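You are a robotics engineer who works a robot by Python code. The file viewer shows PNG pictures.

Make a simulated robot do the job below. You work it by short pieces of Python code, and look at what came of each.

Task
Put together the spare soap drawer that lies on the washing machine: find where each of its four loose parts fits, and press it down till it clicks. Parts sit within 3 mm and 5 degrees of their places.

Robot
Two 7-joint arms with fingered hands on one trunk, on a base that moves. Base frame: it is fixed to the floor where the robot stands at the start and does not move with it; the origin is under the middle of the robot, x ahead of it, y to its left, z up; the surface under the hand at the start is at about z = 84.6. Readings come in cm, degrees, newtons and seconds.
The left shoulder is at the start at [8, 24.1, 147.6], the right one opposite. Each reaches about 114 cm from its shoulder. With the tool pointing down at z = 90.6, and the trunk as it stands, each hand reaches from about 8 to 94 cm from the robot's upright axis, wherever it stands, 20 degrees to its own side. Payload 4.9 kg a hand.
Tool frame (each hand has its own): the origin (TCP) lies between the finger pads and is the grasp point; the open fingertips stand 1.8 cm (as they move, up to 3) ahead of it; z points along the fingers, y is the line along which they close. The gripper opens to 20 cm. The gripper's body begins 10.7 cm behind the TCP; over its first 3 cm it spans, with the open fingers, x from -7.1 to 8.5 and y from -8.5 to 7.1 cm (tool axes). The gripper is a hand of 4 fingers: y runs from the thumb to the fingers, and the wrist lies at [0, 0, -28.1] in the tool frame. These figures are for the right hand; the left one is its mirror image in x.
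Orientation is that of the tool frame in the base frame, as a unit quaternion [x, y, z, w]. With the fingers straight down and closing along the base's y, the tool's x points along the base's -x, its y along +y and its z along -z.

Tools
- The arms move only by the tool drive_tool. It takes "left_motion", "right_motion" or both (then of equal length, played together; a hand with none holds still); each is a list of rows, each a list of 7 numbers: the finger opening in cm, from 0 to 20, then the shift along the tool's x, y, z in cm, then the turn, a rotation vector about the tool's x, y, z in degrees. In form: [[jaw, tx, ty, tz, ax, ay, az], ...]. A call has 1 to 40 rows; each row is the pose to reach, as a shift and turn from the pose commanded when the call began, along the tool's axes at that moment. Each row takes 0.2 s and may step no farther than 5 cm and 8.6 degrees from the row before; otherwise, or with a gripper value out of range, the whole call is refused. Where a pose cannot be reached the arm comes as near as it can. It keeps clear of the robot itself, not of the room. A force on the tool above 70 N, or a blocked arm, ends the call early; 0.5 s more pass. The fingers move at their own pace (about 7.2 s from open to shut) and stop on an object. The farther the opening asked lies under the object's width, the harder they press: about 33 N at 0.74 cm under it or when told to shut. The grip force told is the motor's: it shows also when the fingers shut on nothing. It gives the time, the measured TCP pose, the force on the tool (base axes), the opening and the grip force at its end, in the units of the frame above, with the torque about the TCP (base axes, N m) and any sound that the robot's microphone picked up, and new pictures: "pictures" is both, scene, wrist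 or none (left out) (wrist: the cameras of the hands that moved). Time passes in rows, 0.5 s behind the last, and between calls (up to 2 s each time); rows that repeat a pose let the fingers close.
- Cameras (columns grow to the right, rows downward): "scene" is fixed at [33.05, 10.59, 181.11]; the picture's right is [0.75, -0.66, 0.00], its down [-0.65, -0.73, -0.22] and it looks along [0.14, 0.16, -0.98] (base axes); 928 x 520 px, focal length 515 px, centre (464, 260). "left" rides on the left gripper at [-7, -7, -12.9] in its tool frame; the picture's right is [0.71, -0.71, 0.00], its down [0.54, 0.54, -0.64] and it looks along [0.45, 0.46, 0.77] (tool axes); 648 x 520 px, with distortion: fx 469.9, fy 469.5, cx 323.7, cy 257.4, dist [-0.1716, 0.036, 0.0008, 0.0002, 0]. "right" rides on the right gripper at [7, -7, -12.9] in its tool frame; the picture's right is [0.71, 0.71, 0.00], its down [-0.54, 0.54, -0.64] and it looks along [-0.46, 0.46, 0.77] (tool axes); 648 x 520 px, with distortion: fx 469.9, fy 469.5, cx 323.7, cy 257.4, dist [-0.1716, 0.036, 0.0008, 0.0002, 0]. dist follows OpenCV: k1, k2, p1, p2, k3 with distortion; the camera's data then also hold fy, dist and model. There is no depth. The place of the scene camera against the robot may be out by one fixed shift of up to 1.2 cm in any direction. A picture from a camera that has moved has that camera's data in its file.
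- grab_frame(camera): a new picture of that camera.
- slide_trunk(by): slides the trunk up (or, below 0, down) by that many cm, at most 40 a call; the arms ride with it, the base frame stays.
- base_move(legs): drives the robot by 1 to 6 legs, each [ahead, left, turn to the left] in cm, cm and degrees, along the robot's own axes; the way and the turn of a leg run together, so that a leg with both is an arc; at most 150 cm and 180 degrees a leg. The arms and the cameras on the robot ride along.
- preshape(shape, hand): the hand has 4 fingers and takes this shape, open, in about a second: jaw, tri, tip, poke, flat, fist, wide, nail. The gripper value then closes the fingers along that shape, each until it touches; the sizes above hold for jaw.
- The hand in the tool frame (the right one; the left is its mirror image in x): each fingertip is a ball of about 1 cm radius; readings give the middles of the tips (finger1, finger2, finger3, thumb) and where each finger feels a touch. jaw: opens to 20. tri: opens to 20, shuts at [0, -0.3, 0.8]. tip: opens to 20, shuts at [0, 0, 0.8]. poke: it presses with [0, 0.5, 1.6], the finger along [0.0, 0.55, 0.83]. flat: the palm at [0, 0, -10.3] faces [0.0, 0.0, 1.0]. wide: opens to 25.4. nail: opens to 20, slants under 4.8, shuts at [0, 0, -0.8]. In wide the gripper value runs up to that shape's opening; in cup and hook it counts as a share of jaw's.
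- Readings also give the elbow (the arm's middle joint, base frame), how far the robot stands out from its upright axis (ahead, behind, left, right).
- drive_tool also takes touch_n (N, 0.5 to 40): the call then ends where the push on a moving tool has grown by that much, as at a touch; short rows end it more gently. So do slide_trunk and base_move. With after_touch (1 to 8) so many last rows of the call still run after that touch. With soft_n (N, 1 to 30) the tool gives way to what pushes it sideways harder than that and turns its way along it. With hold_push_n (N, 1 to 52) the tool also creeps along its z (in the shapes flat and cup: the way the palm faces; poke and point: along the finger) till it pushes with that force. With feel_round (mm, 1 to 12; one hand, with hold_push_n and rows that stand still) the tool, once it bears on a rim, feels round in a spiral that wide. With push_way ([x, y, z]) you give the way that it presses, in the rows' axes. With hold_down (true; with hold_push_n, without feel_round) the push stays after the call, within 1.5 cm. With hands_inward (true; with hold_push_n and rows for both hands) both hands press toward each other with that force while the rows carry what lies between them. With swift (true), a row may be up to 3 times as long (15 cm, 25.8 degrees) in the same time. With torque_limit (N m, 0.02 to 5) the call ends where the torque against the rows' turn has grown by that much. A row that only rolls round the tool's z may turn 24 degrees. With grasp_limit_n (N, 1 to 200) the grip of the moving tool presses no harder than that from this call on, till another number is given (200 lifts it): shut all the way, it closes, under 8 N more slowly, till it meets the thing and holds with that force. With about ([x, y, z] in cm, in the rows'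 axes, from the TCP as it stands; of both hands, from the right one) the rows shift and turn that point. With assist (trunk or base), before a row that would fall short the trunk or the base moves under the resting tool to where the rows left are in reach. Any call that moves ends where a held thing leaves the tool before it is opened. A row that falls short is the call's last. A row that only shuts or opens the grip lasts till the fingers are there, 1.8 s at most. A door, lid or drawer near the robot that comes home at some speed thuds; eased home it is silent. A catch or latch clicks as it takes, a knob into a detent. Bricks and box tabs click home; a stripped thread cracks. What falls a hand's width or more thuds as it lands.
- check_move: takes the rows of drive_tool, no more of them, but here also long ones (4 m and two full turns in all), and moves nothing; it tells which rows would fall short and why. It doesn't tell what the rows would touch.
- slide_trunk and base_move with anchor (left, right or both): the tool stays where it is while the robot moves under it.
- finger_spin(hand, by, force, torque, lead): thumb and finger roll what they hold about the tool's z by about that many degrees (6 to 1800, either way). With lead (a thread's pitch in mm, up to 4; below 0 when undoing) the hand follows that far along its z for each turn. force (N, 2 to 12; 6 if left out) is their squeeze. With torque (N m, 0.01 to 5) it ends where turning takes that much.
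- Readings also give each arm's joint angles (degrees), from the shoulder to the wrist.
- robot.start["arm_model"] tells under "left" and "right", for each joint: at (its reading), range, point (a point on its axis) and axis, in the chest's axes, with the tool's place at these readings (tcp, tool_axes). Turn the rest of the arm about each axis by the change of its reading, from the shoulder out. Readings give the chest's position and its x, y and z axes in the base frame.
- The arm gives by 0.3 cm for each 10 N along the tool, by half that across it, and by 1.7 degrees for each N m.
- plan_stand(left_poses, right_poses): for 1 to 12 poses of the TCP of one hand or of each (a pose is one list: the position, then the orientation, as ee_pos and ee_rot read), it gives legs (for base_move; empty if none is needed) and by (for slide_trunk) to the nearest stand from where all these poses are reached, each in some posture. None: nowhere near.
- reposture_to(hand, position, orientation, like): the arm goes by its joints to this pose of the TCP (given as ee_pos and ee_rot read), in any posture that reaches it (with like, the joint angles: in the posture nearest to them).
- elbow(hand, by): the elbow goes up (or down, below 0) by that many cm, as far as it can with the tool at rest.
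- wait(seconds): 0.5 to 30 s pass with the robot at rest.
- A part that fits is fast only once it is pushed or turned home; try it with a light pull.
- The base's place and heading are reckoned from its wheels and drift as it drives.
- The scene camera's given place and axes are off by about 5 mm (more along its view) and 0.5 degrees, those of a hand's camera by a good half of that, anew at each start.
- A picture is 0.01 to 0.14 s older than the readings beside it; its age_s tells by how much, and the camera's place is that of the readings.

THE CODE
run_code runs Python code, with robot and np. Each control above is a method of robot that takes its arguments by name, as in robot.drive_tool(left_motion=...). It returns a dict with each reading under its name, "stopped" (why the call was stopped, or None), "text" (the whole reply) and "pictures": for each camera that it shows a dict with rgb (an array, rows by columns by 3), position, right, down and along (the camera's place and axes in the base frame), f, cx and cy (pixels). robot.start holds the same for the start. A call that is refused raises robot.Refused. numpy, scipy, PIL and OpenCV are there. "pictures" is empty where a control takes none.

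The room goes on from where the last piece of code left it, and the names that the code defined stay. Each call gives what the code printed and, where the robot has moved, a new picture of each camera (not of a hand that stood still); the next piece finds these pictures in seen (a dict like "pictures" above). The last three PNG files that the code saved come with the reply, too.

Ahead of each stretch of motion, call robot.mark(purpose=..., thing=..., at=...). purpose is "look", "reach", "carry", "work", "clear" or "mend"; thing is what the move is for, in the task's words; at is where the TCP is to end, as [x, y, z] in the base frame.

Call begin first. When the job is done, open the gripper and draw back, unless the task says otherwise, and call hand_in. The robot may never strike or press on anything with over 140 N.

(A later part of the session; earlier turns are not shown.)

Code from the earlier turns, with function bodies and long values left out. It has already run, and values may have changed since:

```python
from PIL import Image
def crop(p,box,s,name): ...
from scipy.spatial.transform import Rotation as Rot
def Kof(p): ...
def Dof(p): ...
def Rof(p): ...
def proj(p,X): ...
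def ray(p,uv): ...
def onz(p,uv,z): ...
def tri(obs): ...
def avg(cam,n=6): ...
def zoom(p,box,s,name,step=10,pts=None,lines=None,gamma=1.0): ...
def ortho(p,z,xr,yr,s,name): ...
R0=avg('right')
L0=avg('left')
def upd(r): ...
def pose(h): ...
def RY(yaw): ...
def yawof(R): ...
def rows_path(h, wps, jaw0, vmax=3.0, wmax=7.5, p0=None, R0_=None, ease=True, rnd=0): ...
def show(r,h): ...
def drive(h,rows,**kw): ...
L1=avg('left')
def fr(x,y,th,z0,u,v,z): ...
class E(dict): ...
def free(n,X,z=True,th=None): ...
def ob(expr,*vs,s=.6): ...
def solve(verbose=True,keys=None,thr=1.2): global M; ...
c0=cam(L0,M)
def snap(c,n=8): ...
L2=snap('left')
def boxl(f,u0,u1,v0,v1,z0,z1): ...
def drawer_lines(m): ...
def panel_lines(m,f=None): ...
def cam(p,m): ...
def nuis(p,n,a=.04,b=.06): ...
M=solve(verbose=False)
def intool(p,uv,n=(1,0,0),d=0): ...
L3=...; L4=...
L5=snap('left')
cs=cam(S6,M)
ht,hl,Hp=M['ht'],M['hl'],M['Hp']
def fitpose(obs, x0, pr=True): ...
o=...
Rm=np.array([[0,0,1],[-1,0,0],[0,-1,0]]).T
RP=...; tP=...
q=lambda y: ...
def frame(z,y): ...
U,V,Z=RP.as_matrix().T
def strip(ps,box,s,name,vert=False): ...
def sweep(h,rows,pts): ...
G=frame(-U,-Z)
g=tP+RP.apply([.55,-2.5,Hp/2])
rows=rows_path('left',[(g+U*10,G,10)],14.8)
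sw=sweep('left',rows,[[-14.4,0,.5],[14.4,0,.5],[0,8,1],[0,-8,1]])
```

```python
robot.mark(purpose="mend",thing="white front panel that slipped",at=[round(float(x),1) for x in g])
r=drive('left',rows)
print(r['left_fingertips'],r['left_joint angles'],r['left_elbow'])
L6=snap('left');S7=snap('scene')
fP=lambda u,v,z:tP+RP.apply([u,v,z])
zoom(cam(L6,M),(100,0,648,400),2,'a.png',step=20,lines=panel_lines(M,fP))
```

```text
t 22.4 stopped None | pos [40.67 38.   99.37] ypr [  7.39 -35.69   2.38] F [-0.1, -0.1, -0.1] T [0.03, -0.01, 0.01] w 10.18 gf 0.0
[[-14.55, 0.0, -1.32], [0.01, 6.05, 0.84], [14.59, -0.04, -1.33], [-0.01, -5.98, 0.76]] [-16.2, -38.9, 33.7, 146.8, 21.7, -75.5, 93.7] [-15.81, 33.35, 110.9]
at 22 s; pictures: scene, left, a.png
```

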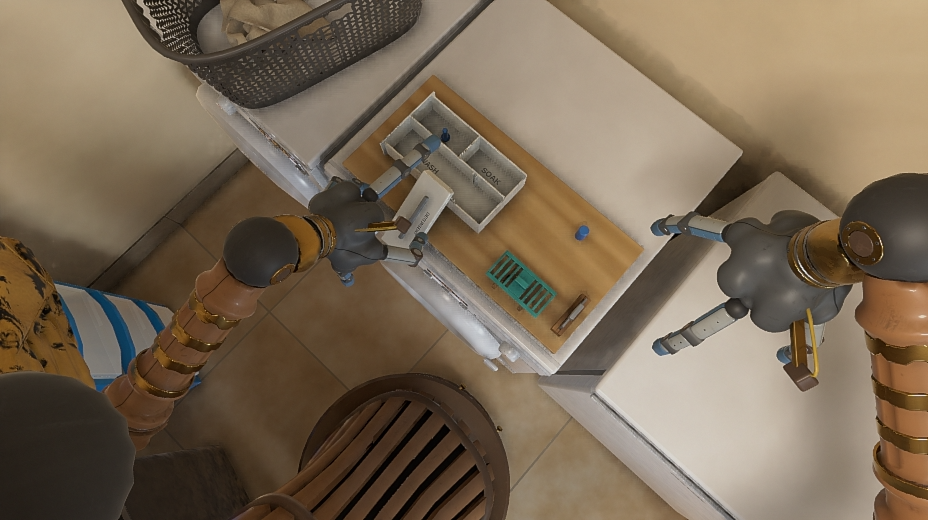

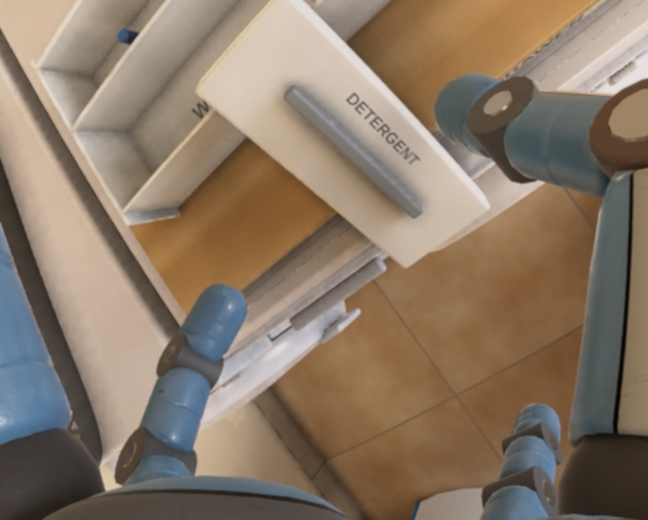

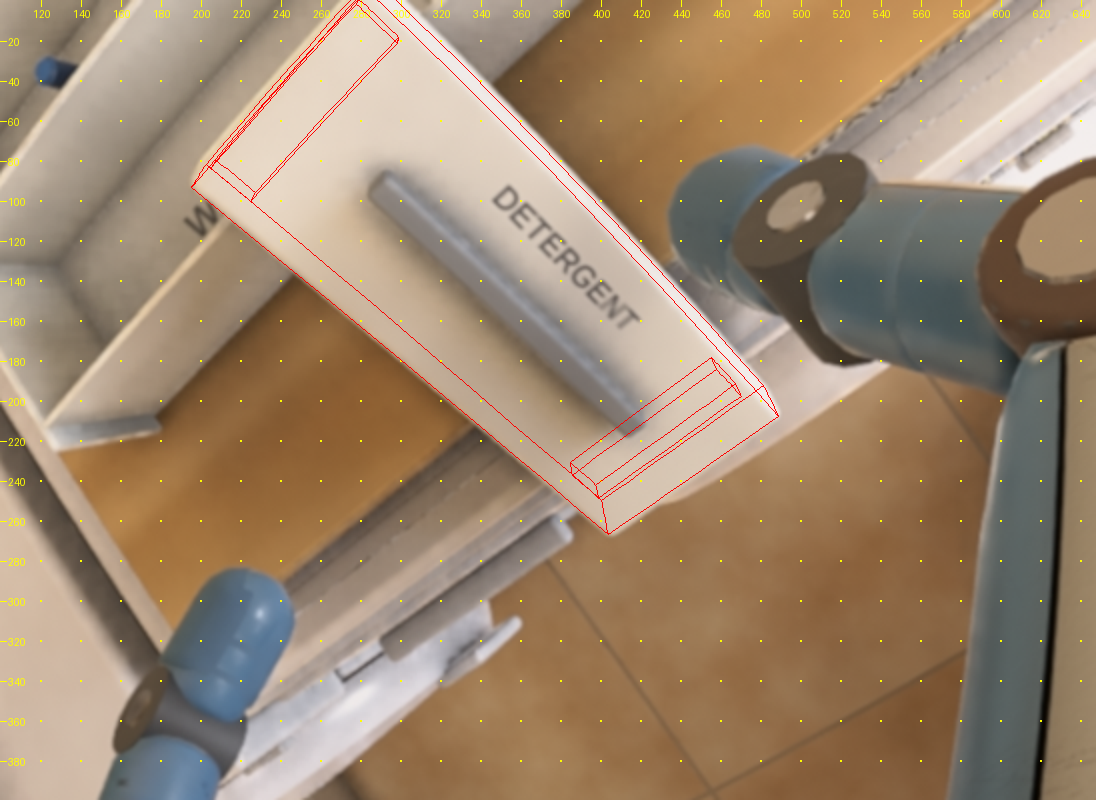

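```python
c6=cam(L6,M)
o6=[((ht,-hl,0),(194.5,91.5)),((ht,hl,0),(405.5,269.5)),((ht,hl,Hp),(491,208))]
tP,RP=fitpose([(cs,np.array(a),np.array(b)) for a,b in o]+[(c6,np.array(a),np.array(b)) for a,b in o6],np.r_[tP,RP.as_rotvec()])
print(tP,RP.as_matrix().T, 'centre',tP+RP.apply([0,0,Hp/2]))
for uv in((220,309),(190,361),(157,460),(470,108),(506,132)): print(intool(L6,uv))
t,R=L6['tcp']
zoom(c6,(140,260,280,400),6,'a.png',pts=[t+R.apply(x) for x in L6['tips']])
zoom(c6,(420,60,560,200),6,'b.png',pts=[t+R.apply(x) for x in L6['tips']])
```

```text
res [ 0.7  0.2  0.8 -0.1 -0.   0.5 -0.5  0.5 -0.8 -0.1  0.7  0.3 -0.2  0.4 -0.4 -0.3  0.1  0.1] sd [0.03 0.03 0.08] [0.61 0.71 0.24]
[44.32 41.26 89.41] [[-0.57 -0.05  0.82]
 [-0.82 -0.11 -0.57]
 [ 0.12 -0.99  0.02]] centre [44.7  38.01 89.46]
[-0.    5.94  0.56]
[ 0.    7.53 -1.31]
[ 0.    8.32 -5.39]
[ 0.   -6.48  0.51]
[ 0.   -6.92 -1.81]
at 22 s; pictures: a.png, b.png
```

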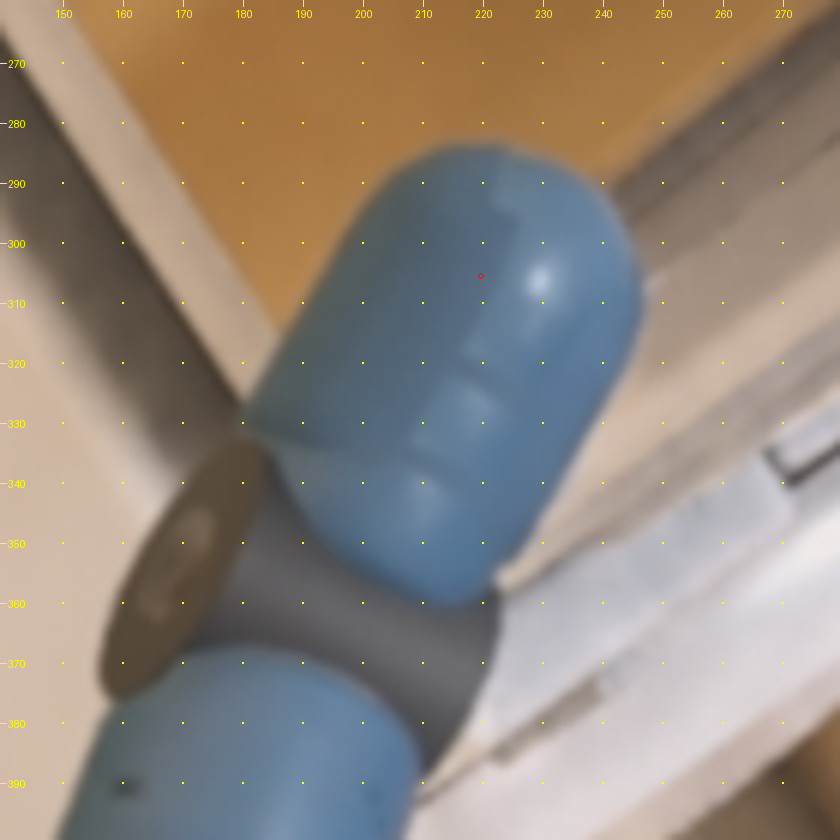

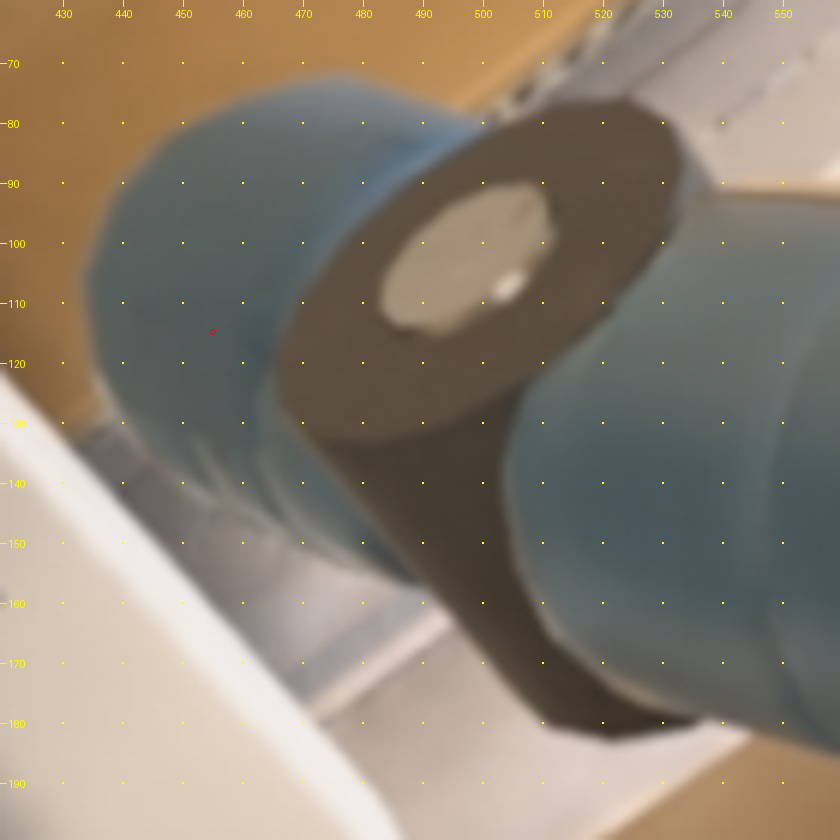

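```python
U,V,Z=RP.as_matrix().T
G=frame(-U,-Z); g=tP+RP.apply([.5,-2.2,Hp/2])
r=drive('left',rows_path('left',[(g,G,8.2)],10,vmax=1.5),touch_n=4)
print(g,r['left_fingertips'],r['left_joint angles'],r['left_elbow'])
L7=snap('left')
zoom(cam(L7,M),(100,0,648,480),2,'a.png',step=20,lines=panel_lines(M,fP))
t,R=pose('left');print('panel centre in tool',R.inv().apply(fP(0,0,Hp/2)-t))
```

```text
t 26.9 stopped None | pos [46.23 38.14 91.06] ypr [  8.35 -34.51   3.68] F [-1.1, 0.5, -0.5] T [-0.02, 0.02, 0.0] w 8.38 gf 0.1
[46.22 38.22 91.12] [[-14.55, 0.0, -1.32], [-0.03, 5.08, 0.8], [14.59, -0.04, -1.33], [0.01, -5.12, 0.82]] [-18.4, -31.6, 30.6, 133.1, 15.4, -69.9, 92.9] [-10.62, 32.68, 107.71]
panel centre in tool [2.17 0.08 0.44]
at 27 s; pictures: scene, left, a.png
```

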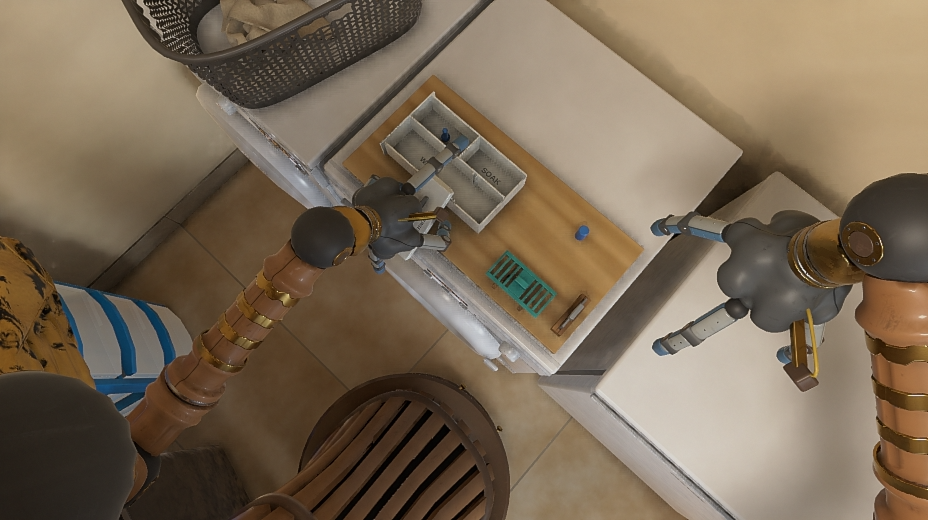

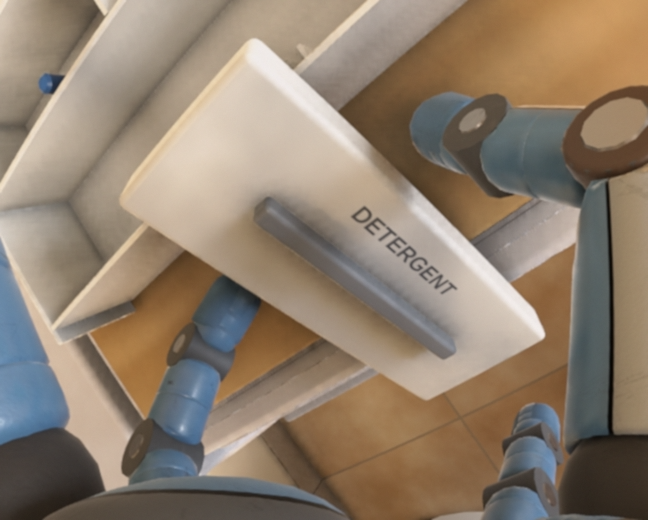

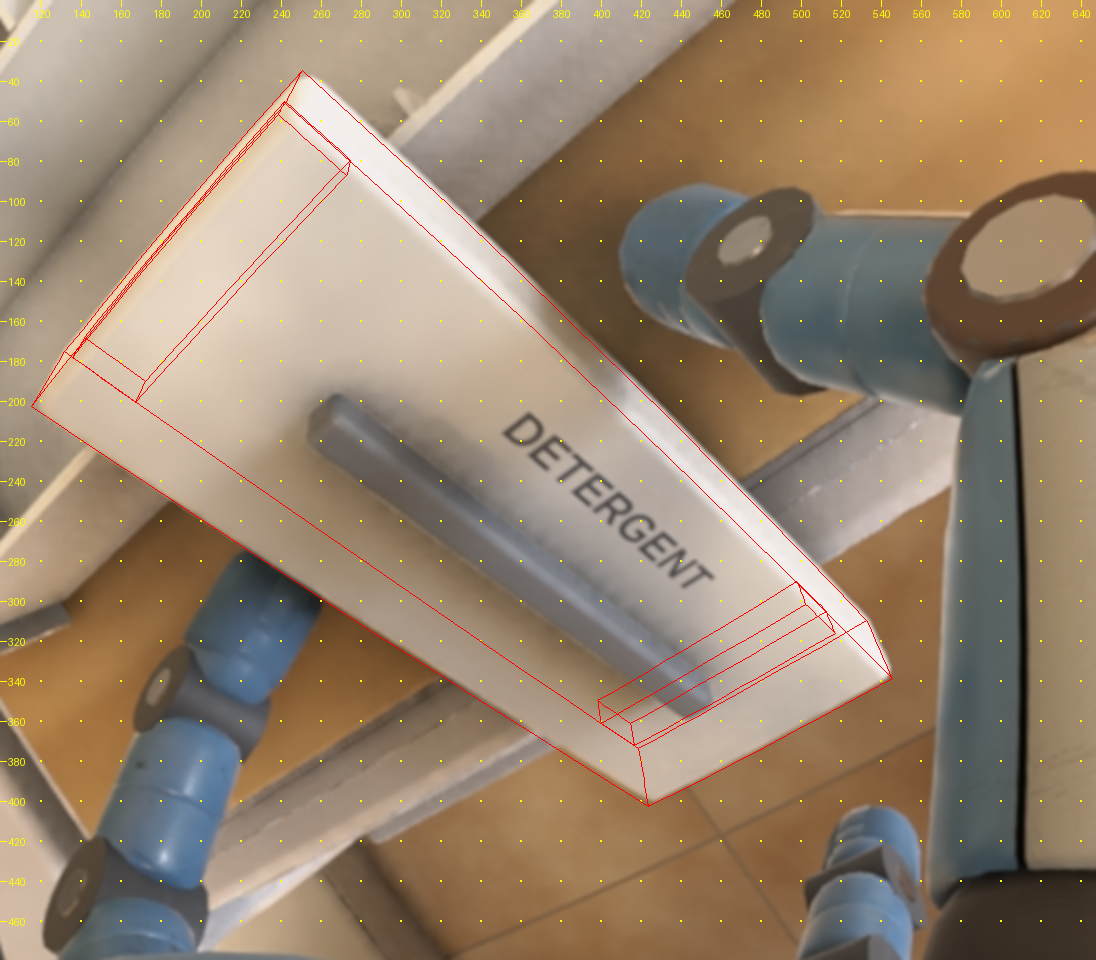

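```python
r=drive('left',[[0,0,0,0,0,0,0]]*4,grasp_limit_n=12,pictures='wrist')
print(r['left_fingertips'])
La=r['pictures']['left'];La['cam']='left'
L8=snap('left')
zoom(cam(L8,M),(100,0,648,480),2,'a.png',step=20,lines=panel_lines(M,fP))
```

```text
t 29.2 stopped None | pos [46.23 38.12 91.02] ypr [  8.35 -34.51   3.68] F [0.8, 0.3, -0.5] T [-0.02, 0.0, 0.0] w 6.21 gf 11.7
   left_mean force [-0.09, 0.03, 0.08]
   left_touch [None, [0.02, 3.39, 0.79], None, [0.04, -3.12, 0.76]]
   right_mean force [0.12, -0.05, 0.08]
[[-11.91, 0.01, 0.52], [0.0, 4.24, 0.77], [12.02, 0.02, 0.55], [0.02, -3.73, 0.83]]
at 29 s; pictures: scene, left, a.png
```

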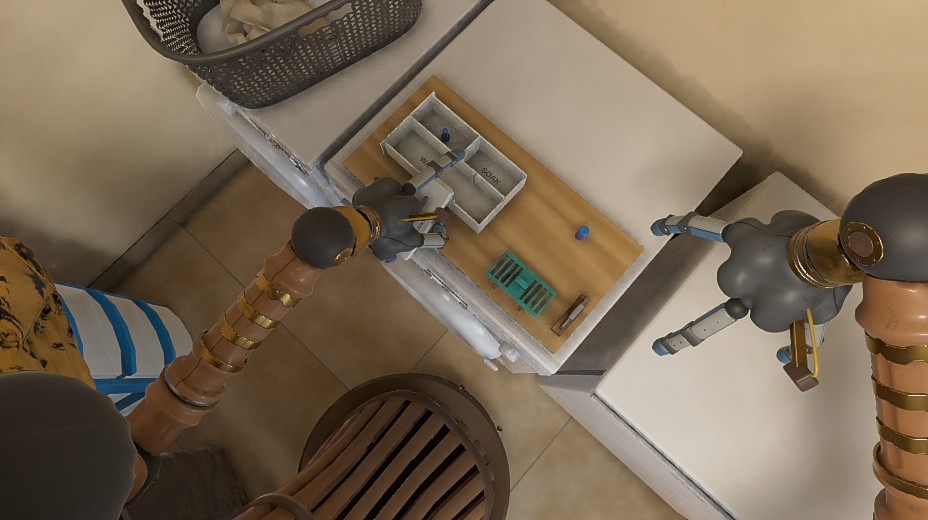

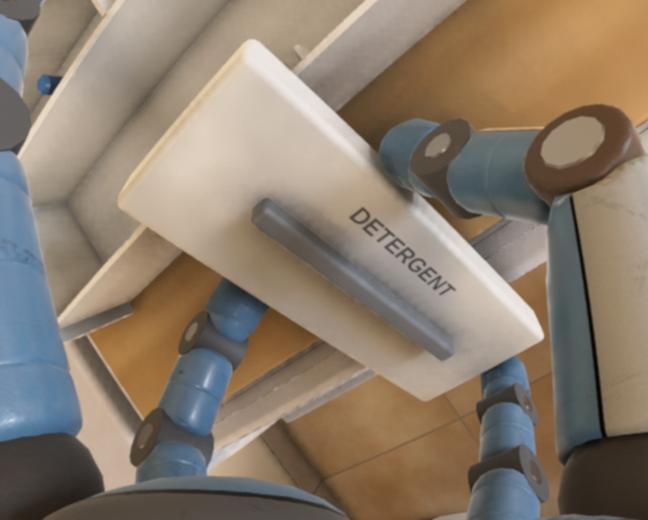

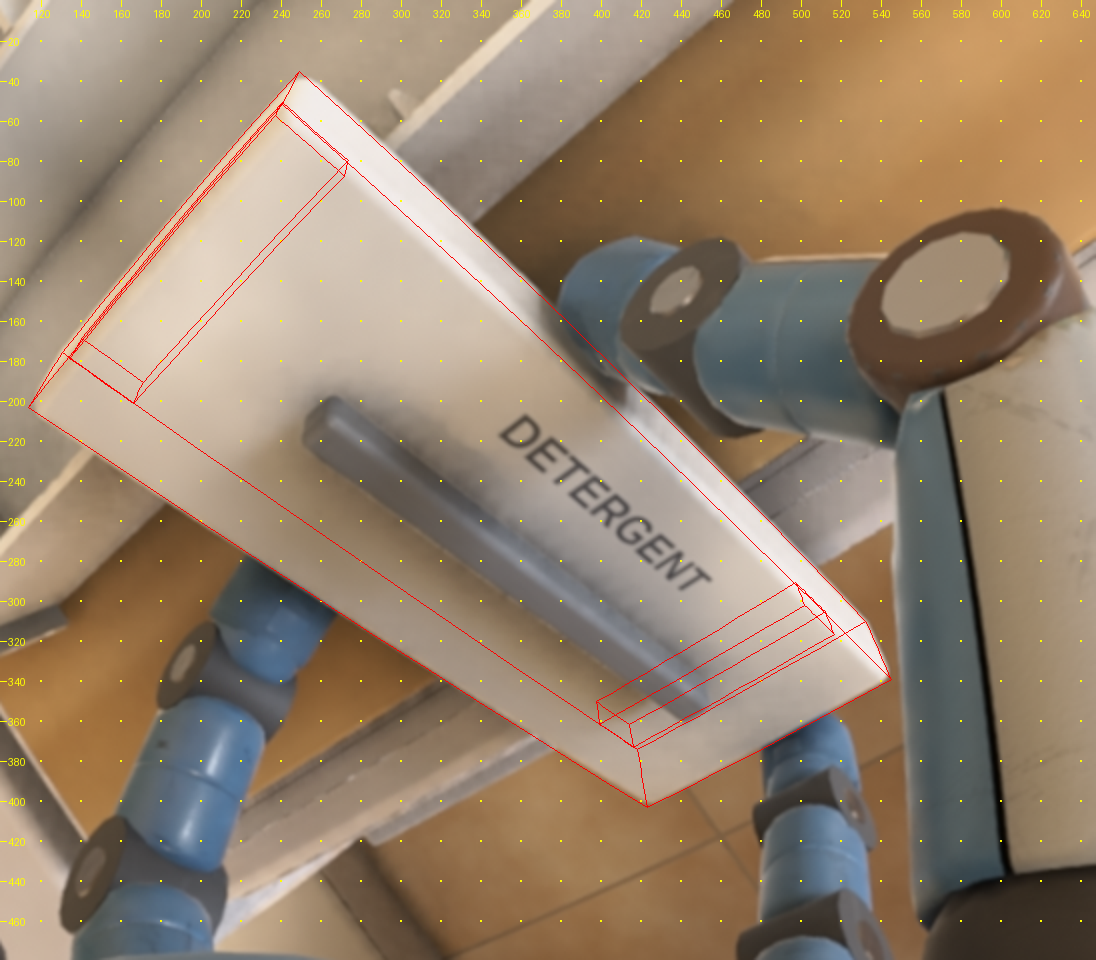

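```python
from scipy.spatial.transform import Slerp
t,R=pose('left')
tPh=R.inv().apply(tP-t);RPh=R.inv()*RP
az=-70
Hh=frame([np.cos(np.radians(az)),np.sin(np.radians(az)),0],[0,0,-1])
sl=Slerp([0,1],Rot.concatenate([R,Hh]))
rows=rows_path('left',[(t+[.7,0,3],R,0),(t+[5.5,-1,8.5],sl(.2),0),((56,28,102.5),Hh,0)],0,vmax=1.4,wmax=5,rnd=.8)
pp=np.array([tPh+RPh.apply([-ht-.7,v,z]) for v in np.linspace(-hl,hl,17) for z in(0,Hp)]+[[12,0,1.5],[-12,0,1.5],[0,8,-5],[0,7.1,-11],[0,7.1,-16]])
sw=sweep('left',rows,pp)
def boxd(X,lo,hi): return np.linalg.norm(np.maximum(np.maximum(np.array(lo)-X,X-np.array(hi)),0),axis=-1)
print(len(rows)); print(boxd(sw,(50.5,28,80),(65,54,92.6)).min(1)); print(boxd(sw,(43,0,80),(70,58,87.2)).min(1))
print(robot.check_move(left_motion=rows)['text'])
```

```text
25
[0.   0.02 0.81 1.44 1.74 1.89 2.09 2.35 2.52 2.52 2.52 2.54 2.59 2.71 2.89 3.13 3.38 3.69 3.4  3.02 2.68 2.38 2.13 1.97 1.9 ]
[0.   0.14 0.98 1.68 2.03 2.31 2.84 3.75 4.46 4.8  5.07 5.39 5.75 6.15 6.58 7.05 7.55 8.09 8.66 8.42 8.08 7.78 7.53 7.37 7.3 ]
every row is in reach
left fingertips at the last pose, as now bent (base frame): [[67.4, 31.7, 102.4], [56.3, 27.3, 98.2], [44.9, 23.5, 102.5], [56.3, 27.3, 106.2]]
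at 29 s; pictures: scene
```

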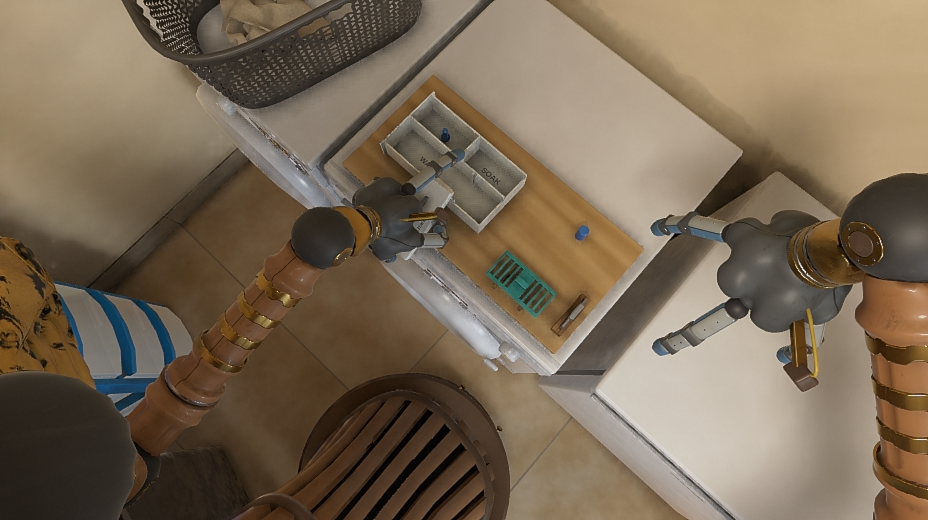

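```python
robot.mark(purpose="mend",thing="white front panel that slipped",at=[56,28,104])
r=drive('left',rows_path('left',[(t+[.7,0,3],R,0),(t+[6.5,-1.5,9.5],sl(.25),0)],0,vmax=1.5,wmax=5,rnd=.8))
print(r['left_fingertips'],r['left_joint angles'],r['left_elbow'])
L9=snap('left')
def held(h,tPh,RPh):
    t,R=pose(h); return lambda u,v,z:t+R.apply(tPh+RPh.apply([u,v,z]))
zoom(cam(L9,M),(100,0,648,480),2,'a.png',step=20,lines=panel_lines(M,held('left',tPh,RPh)))
```

```text
t 31.6 stopped None | pos [ 52.86  36.66 100.4 ] ypr [  3.83 -32.   -21.1 ] F [1.2, 0.0, -0.9] T [0.0, -0.02, 0.0] w 6.2 gf 12.1
   left_touch [None, [-0.05, 3.49, 0.74], None, [-0.02, -3.12, 0.83]]
[[-11.6, 0.06, 0.7], [0.0, 4.24, 0.77], [11.9, 0.02, 0.58], [0.02, -3.73, 0.83]] [-18.8, -8.5, 50.2, 130.1, 39.0, -99.5, 85.5] [5.36, 28.74, 103.08]
at 32 s; pictures: scene, left, a.png
```

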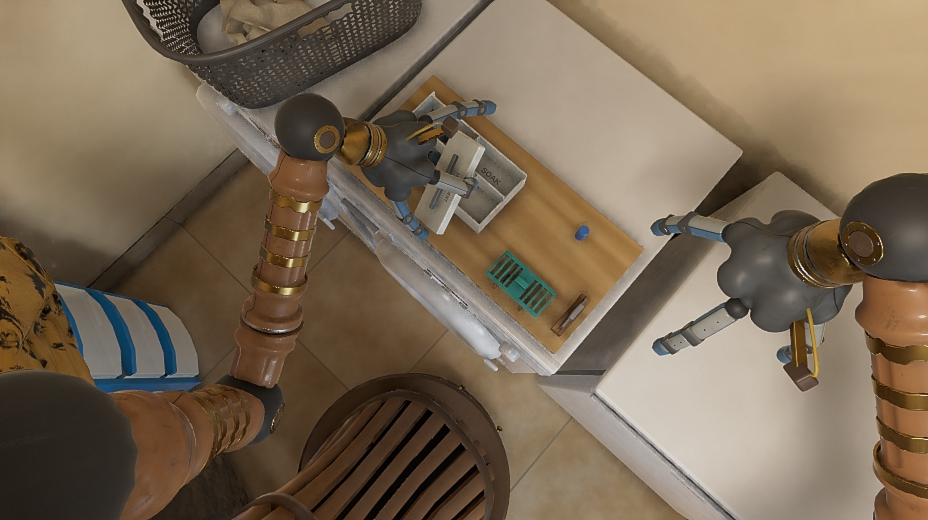

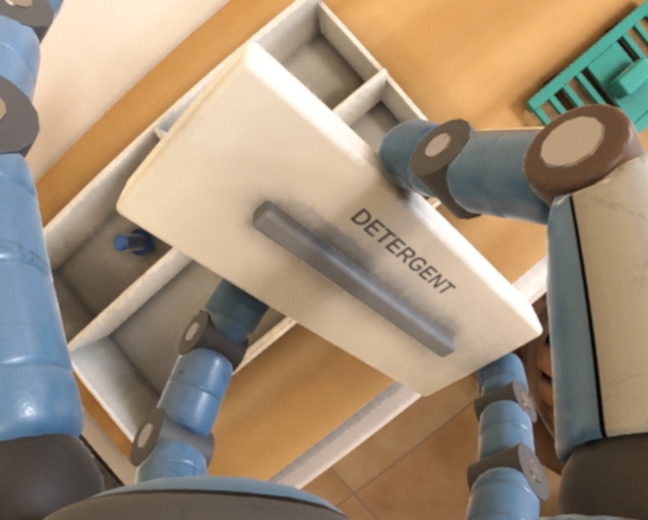

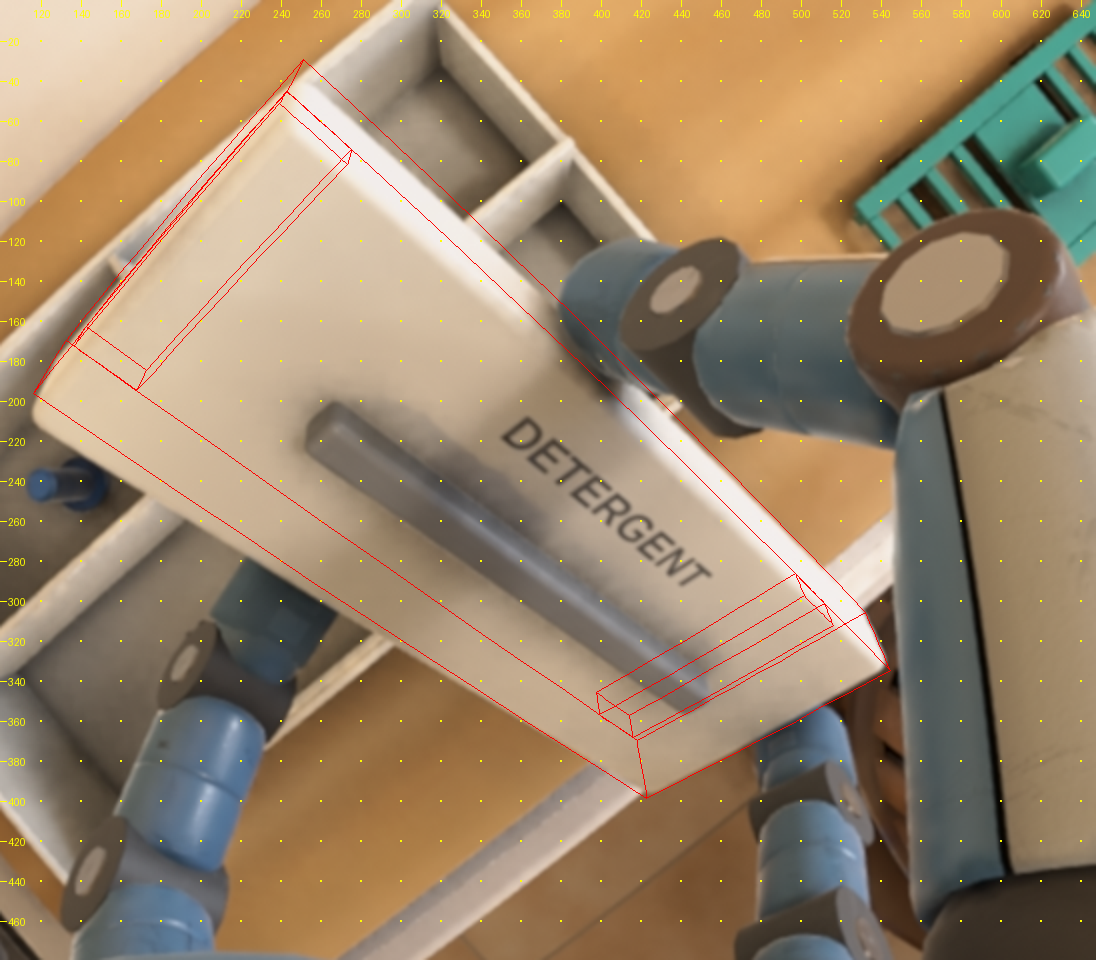

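```python
# hand pose from a picture's own camera data
def mount(ps):
    ts=[];Rs=[]
    for p in ps:
        t,R=p['tcp'];ts.append(R.inv().apply(p['position']-t));Rs.append(R.inv()*Rot.from_matrix(Rof(p).T))
    return np.median(ts,0),Rot.concatenate(Rs).mean(),np.array(ts)
print(mount([L0,L1,L2,L3,L4,L5,L6,L7,L8,L9])[2],mount([R0])[2])
MT={'left':mount([L0])[:2],'right':mount([R0])[:2]}
def tcp_of(p):
    a,b=MT[p['cam']];R=Rot.from_matrix(Rof(p).T)*b.inv();return p['position']-R.apply(a),R
r=upd(robot.preshape(shape='tip',hand='right'))
pL=np.array([56,28,104.])
fH=lambda u,v,z:pL+Hh.apply(tPh+RPh.apply([u,v,z]))
gR=fH(0,1.6,Hp-.6);print(gR)
ra=rows_path('left',[(pL,Hh,0)],0,vmax=1.5,wmax=5)
rb=rows_path('right',[((gR[0],gR[1],118),RY(20),5)],5,vmax=1.6)
n=max(len(ra),len(rb));ra+= [ra[-1]]*(n-len(ra));rb+=[rb[-1]]*(n-len(rb))
c=robot.check_move(left_motion=ra,right_motion=rb)['text'];print(n,c)
if c.startswith('every row is in reach'):
    r=upd(robot.drive_tool(left_motion=ra,right_motion=rb));show(r,'left');show(r,'right')
    L10=snap('left');R1=snap('right');S8=snap('scene')
```

```text
[[ -6.85  -7.15 -12.81]
 [ -7.11  -7.   -12.86]
 [ -7.02  -6.84 -12.72]
 [ -7.09  -6.82 -12.91]
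 [ -7.15  -6.77 -12.85]
 [ -7.22  -7.07 -12.76]
 [ -6.89  -7.18 -12.87]
 [ -6.91  -7.13 -12.73]
 [ -6.91  -7.13 -12.73]
 [ -6.86  -7.07 -12.92]] [[  6.96  -6.86 -12.78]]
[ 52.62  26.33 106.57]
22 every row is in reach
left fingertips at the last pose, as now bent (base frame): [[67.1, 31.4, 104.1], [56.2, 27.3, 99.9], [44.9, 23.5, 104.0], [56.2, 27.3, 107.9]]
right fingertips at the last pose, as now bent (base frame): [[39.0, 21.4, 119.3], [48.8, 36.6, 117.4], [66.1, 31.3, 119.4], [56.3, 16.0, 117.3]]
t 37.9 stopped None | pos [ 55.93  27.97 104.07] ypr [ -0.21 -20.03 -90.28] F [0.9, 0.3, -1.1] T [0.03, -0.03, 0.0] w 6.2 gf 12.1
   left_touch [None, [0.06, 3.44, 0.91], None, [-0.08, -3.15, 0.78]]
t 37.9 stopped None | pos [ 52.51  26.31 118.23] ypr [19.81  0.   -0.  ] F [-0.1, 0.1, 0.0] T [0.02, -0.04, 0.0] w 5.05 gf 0.0
   left_touch [None, [0.06, 3.44, 0.91], None, [-0.08, -3.15, 0.78]]
at 38 s; pictures: scene, right, left
```

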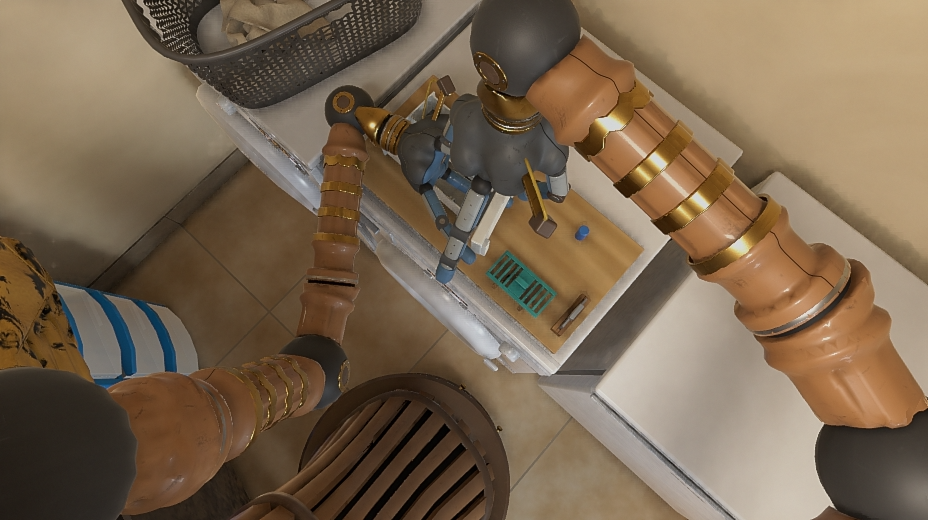

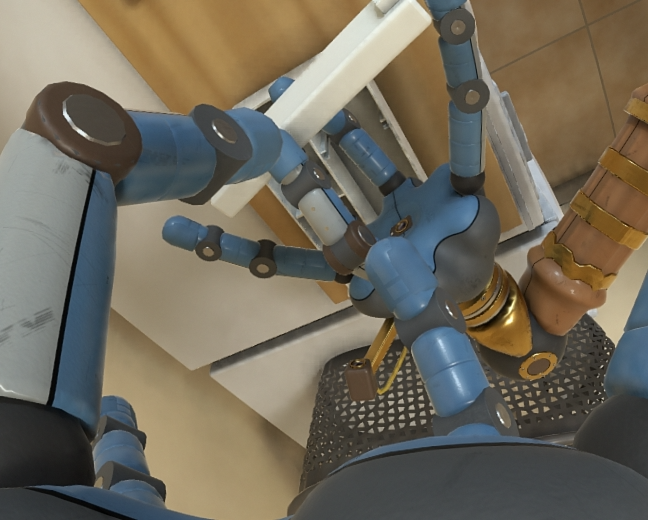

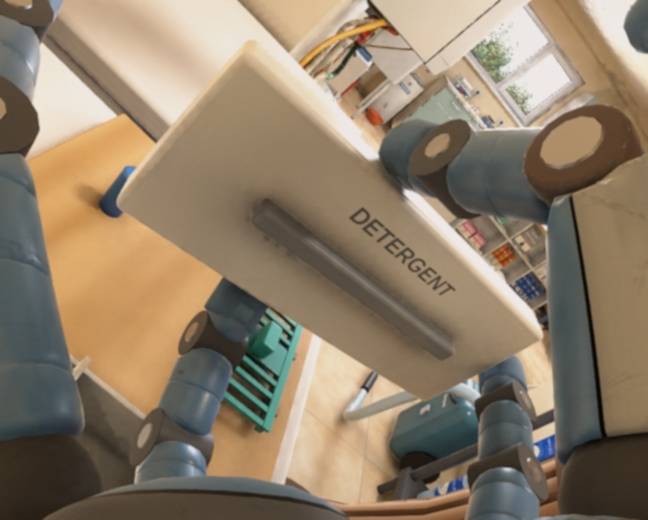

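```python
a,b,_=mount([L0,L1,L2,L3,L4,L5,L6,L7,L9,L10]);print(a,np.round(b.as_matrix().T,4).tolist())
a2,b2,_=mount([R0,R1]);print(a2,np.round(b2.as_matrix().T,4).tolist())
s40,c40,h2=np.sin(np.radians(40)),np.cos(np.radians(40)),np.sqrt(.5)
NL=Rot.from_matrix(np.array([[h2,-h2,0],[c40*h2,c40*h2,-s40],[s40*h2,s40*h2,c40]]).T)
NR=Rot.from_matrix(np.array([[h2,h2,0],[-c40*h2,c40*h2,-s40],[-s40*h2,s40*h2,c40]]).T)
print((NL.inv()*b).as_rotvec(degrees=True),(NR.inv()*b2).as_rotvec(degrees=True))
MT={'left':(np.array([-7.01,-7.01,-12.86]),NL),'right':(np.array([7.01,-7.01,-12.86]),NR)}
def pose(h):
    p=robot.grab_frame(camera=h)['pictures'][h];p['cam']=h;return tcp_of(p)
for p in(L0,L1,L2,L3,L4,L5,L6,L7,L8,L9,L10,R0,R1): p['tcp']=tcp_of(p)
for h in('left','right'): print(pose(h)[0],yawof(pose(h)[1]))
print([ (p['tcp'][0],yawof(p['tcp'][1])) for p in (L0,L1,L2,L3,L4)])
t,R=L8['tcp'];tPh=R.inv().apply(tP-t);RPh=R.inv()*RP
f=held('left',tPh,RPh)
zoom(cam(L10,M),(100,0,648,480),2,'a.png',step=20,lines=panel_lines(M,f))
zoom(cam(R1,M),(180,0,500,320),3,'b.png',step=20,lines=panel_lines(M,f))
```

```text
[ -6.96  -7.03 -12.86] [[0.7073, -0.707, -0.0008], [0.5408, 0.5417, -0.6435], [0.4553, 0.4547, 0.7655]]
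[  7.01  -6.91 -12.83] [[0.7069, 0.7073, 0.0001], [-0.5404, 0.5402, -0.645], [-0.4563, 0.4559, 0.7641]]
[-0.05  0.03  0.04] [-0.17 -0.02  0.01]
[ 55.64  27.94 103.9 ] [ -0.19 -19.94 -90.21]
[ 52.47  26.34 118.26] [19.81 -0.12 -0.01]
[(array([ 43.42,  39.54, 118.96]), array([ 0.04,  0.06, -0.11])), (array([ 45.84,  39.24, 112.16]), array([-83.94,   0.06,   0.19])), (array([ 46.18,  39.96, 101.84]), array([-173.91,    0.02,    0.28])), (array([46.1 , 40.08, 93.22]), array([-173.68,    0.1 ,    0.07])), (array([46.09, 40.01, 93.31]), array([-173.61,   -0.61,    0.08]))]
at 38 s; pictures: a.png, b.png
```

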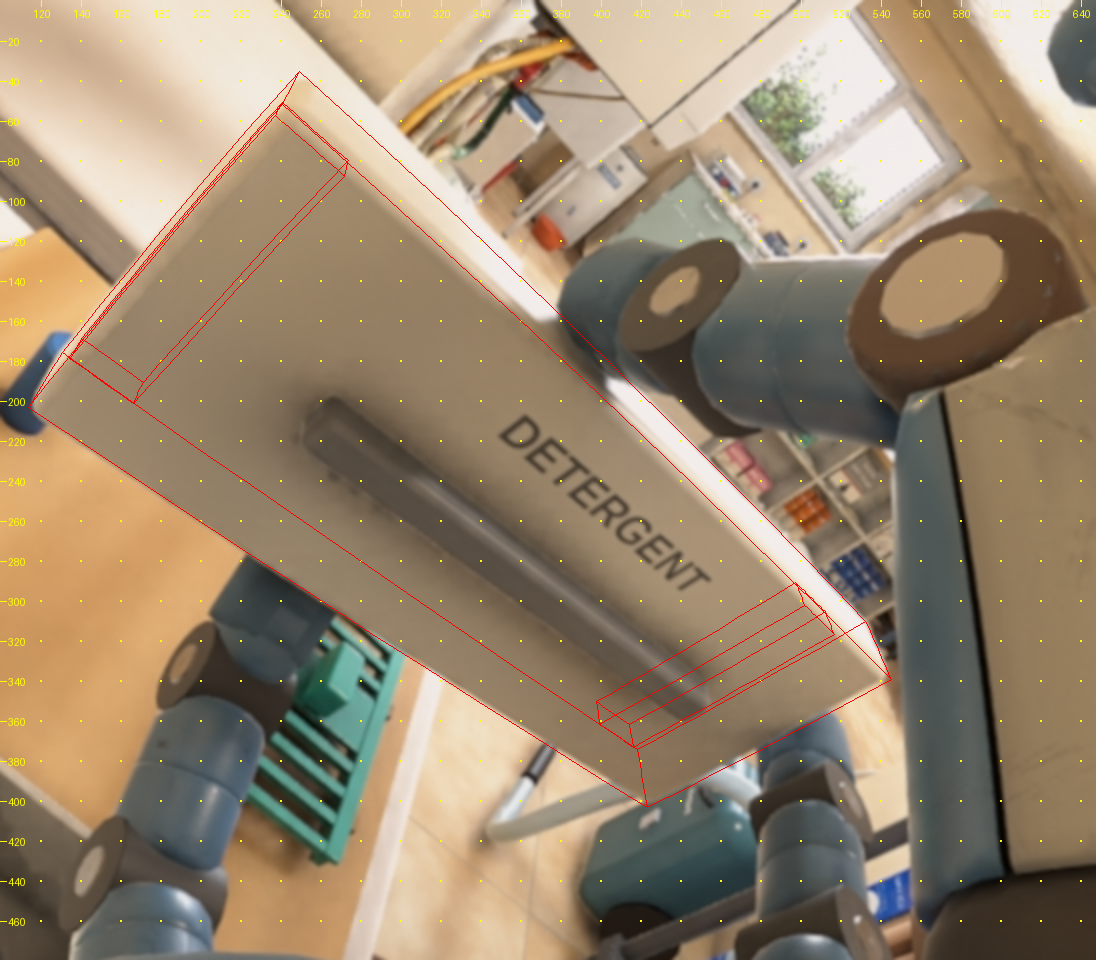

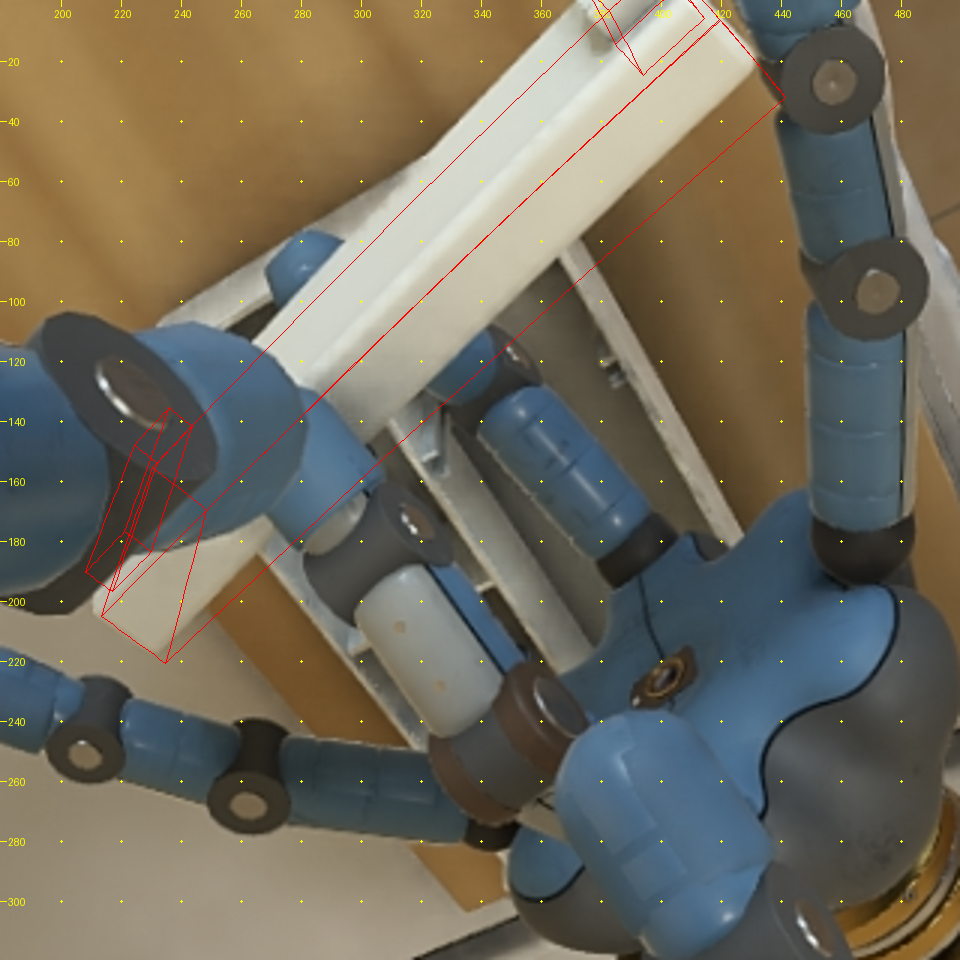

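```python
c=cam(R1,M);t,R=R1['tcp']
for uv,z in(((366,232),111),((330,262),111),((317,173),109),((286,195),109)): print(R.inv().apply(onz(c,uv,z)-t))
tl,Rl=pose('left')
print('thumb tip',R.inv().apply(tl+Rl.apply([0,-3.7,.8])-t),'knuckle',R.inv().apply(tl+Rl.apply([0,-7,-5.3])-t))
for uv in((433,21),(231,217),(209,203)): print(R.inv().apply(onz(c,uv,107.1)-t))
print([R.inv().apply(f(*a)-t) for a in((ht,hl,Hp),(ht,-hl,Hp),(-ht,-hl,Hp))])
for uv,z in(((452,313),-1.5),((400,340),-1.5),((503,413),-5.4),((440,430),-5.4)): print(intool(R1,uv,(0,0,1),z))
print(r['right_fingertips'],r['right_joint angles'],r['left_joint angles'])
gR=f(0,1.4,Hp-.6);print(gR)
print(robot.check_move(right_motion=rows_path('right',[(gR,RY(20),4.5)],5))['text'])
```

```text
[-2.52  5.15  7.26]
[-5.38  5.29  7.26]
[-2.64  1.55  9.26]
[-4.86  1.31  9.27]
thumb tip [-3.5  -0.34 10.66] knuckle [-3.49  5.76  7.38]
[ 6.74  0.23 11.14]
[-9.51  0.65 11.17]
[-9.64 -0.99 11.18]
[array([ 6.71,  0.98, 11.31]), array([-9.66,  1.04, 11.31]), array([-9.66, -0.68, 11.31])]
[ 1.28  4.7  -1.5 ]
[-0.96  4.52 -1.5 ]
[ 1.71  5.58 -5.4 ]
[-0.21  4.94 -5.4 ]
[[14.56, 0.07, -1.36], [-0.01, 3.4, 0.8], [-14.66, -0.02, -1.42], [0.01, -3.51, 0.75]] [-6.4, 81.7, -82.2, 90.1, 81.3, -97.7, -14.6] [-13.9, 6.2, 57.3, 93.7, 88.1, -113.6, 97.3]
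[ 52.51  26.5  106.35]
every row is in reach
right fingertips at the last pose, as now bent (base frame): [[38.9, 21.5, 107.6], [51.4, 29.8, 105.5], [66.3, 31.6, 107.7], [53.8, 23.3, 105.4]]
at 38 s; pictures: scene
```

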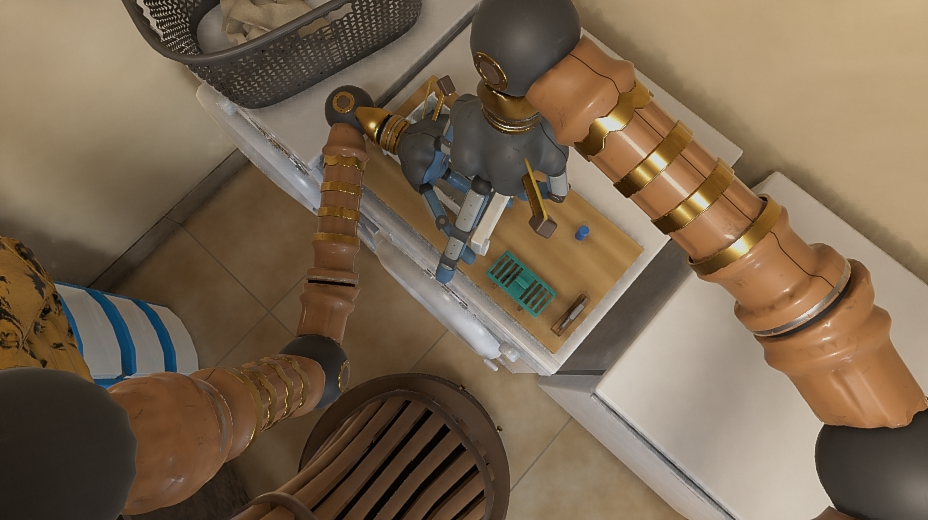

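```python
robot.mark(purpose="mend",thing="white front panel, passed to the right hand",at=[52.6,26.4,106.4])
t,R=pose('right')
tg=t+R.apply([-.2,-.1,9.0])
r=drive('right',rows_path('right',[(tg,RY(21),4.2)],5,vmax=2))
R2=snap('right');L11=snap('left')
f=held('left',tPh,RPh)
t,R=pose('right');print(t,yawof(R),pose('left')[0])
tips=[t+R.apply(x) for x in r['right_fingertips']]
zoom(cam(L11,M),(230,0,648,360),2.5,'a.png',step=20,lines=panel_lines(M,f),pts=tips)
zoom(cam(R2,M),(140,0,540,340),3,'b.png',step=20,lines=panel_lines(M,f),pts=tips)
```

```text
t 39.9 stopped None | pos [ 52.73  26.41 109.11] ypr [21.46 -0.17 -0.06] F [-0.6, 1.2, 0.9] T [0.03, 0.02, 0.0] w 4.21 gf 0.0
   left_touch [None, [-0.02, 3.47, 0.83], None, [0.03, -3.14, 0.9]]
[ 52.73  26.41 109.11] [21.46 -0.17 -0.06] [ 55.64  27.93 103.89]
at 40 s; pictures: scene, right, a.png, b.png
```

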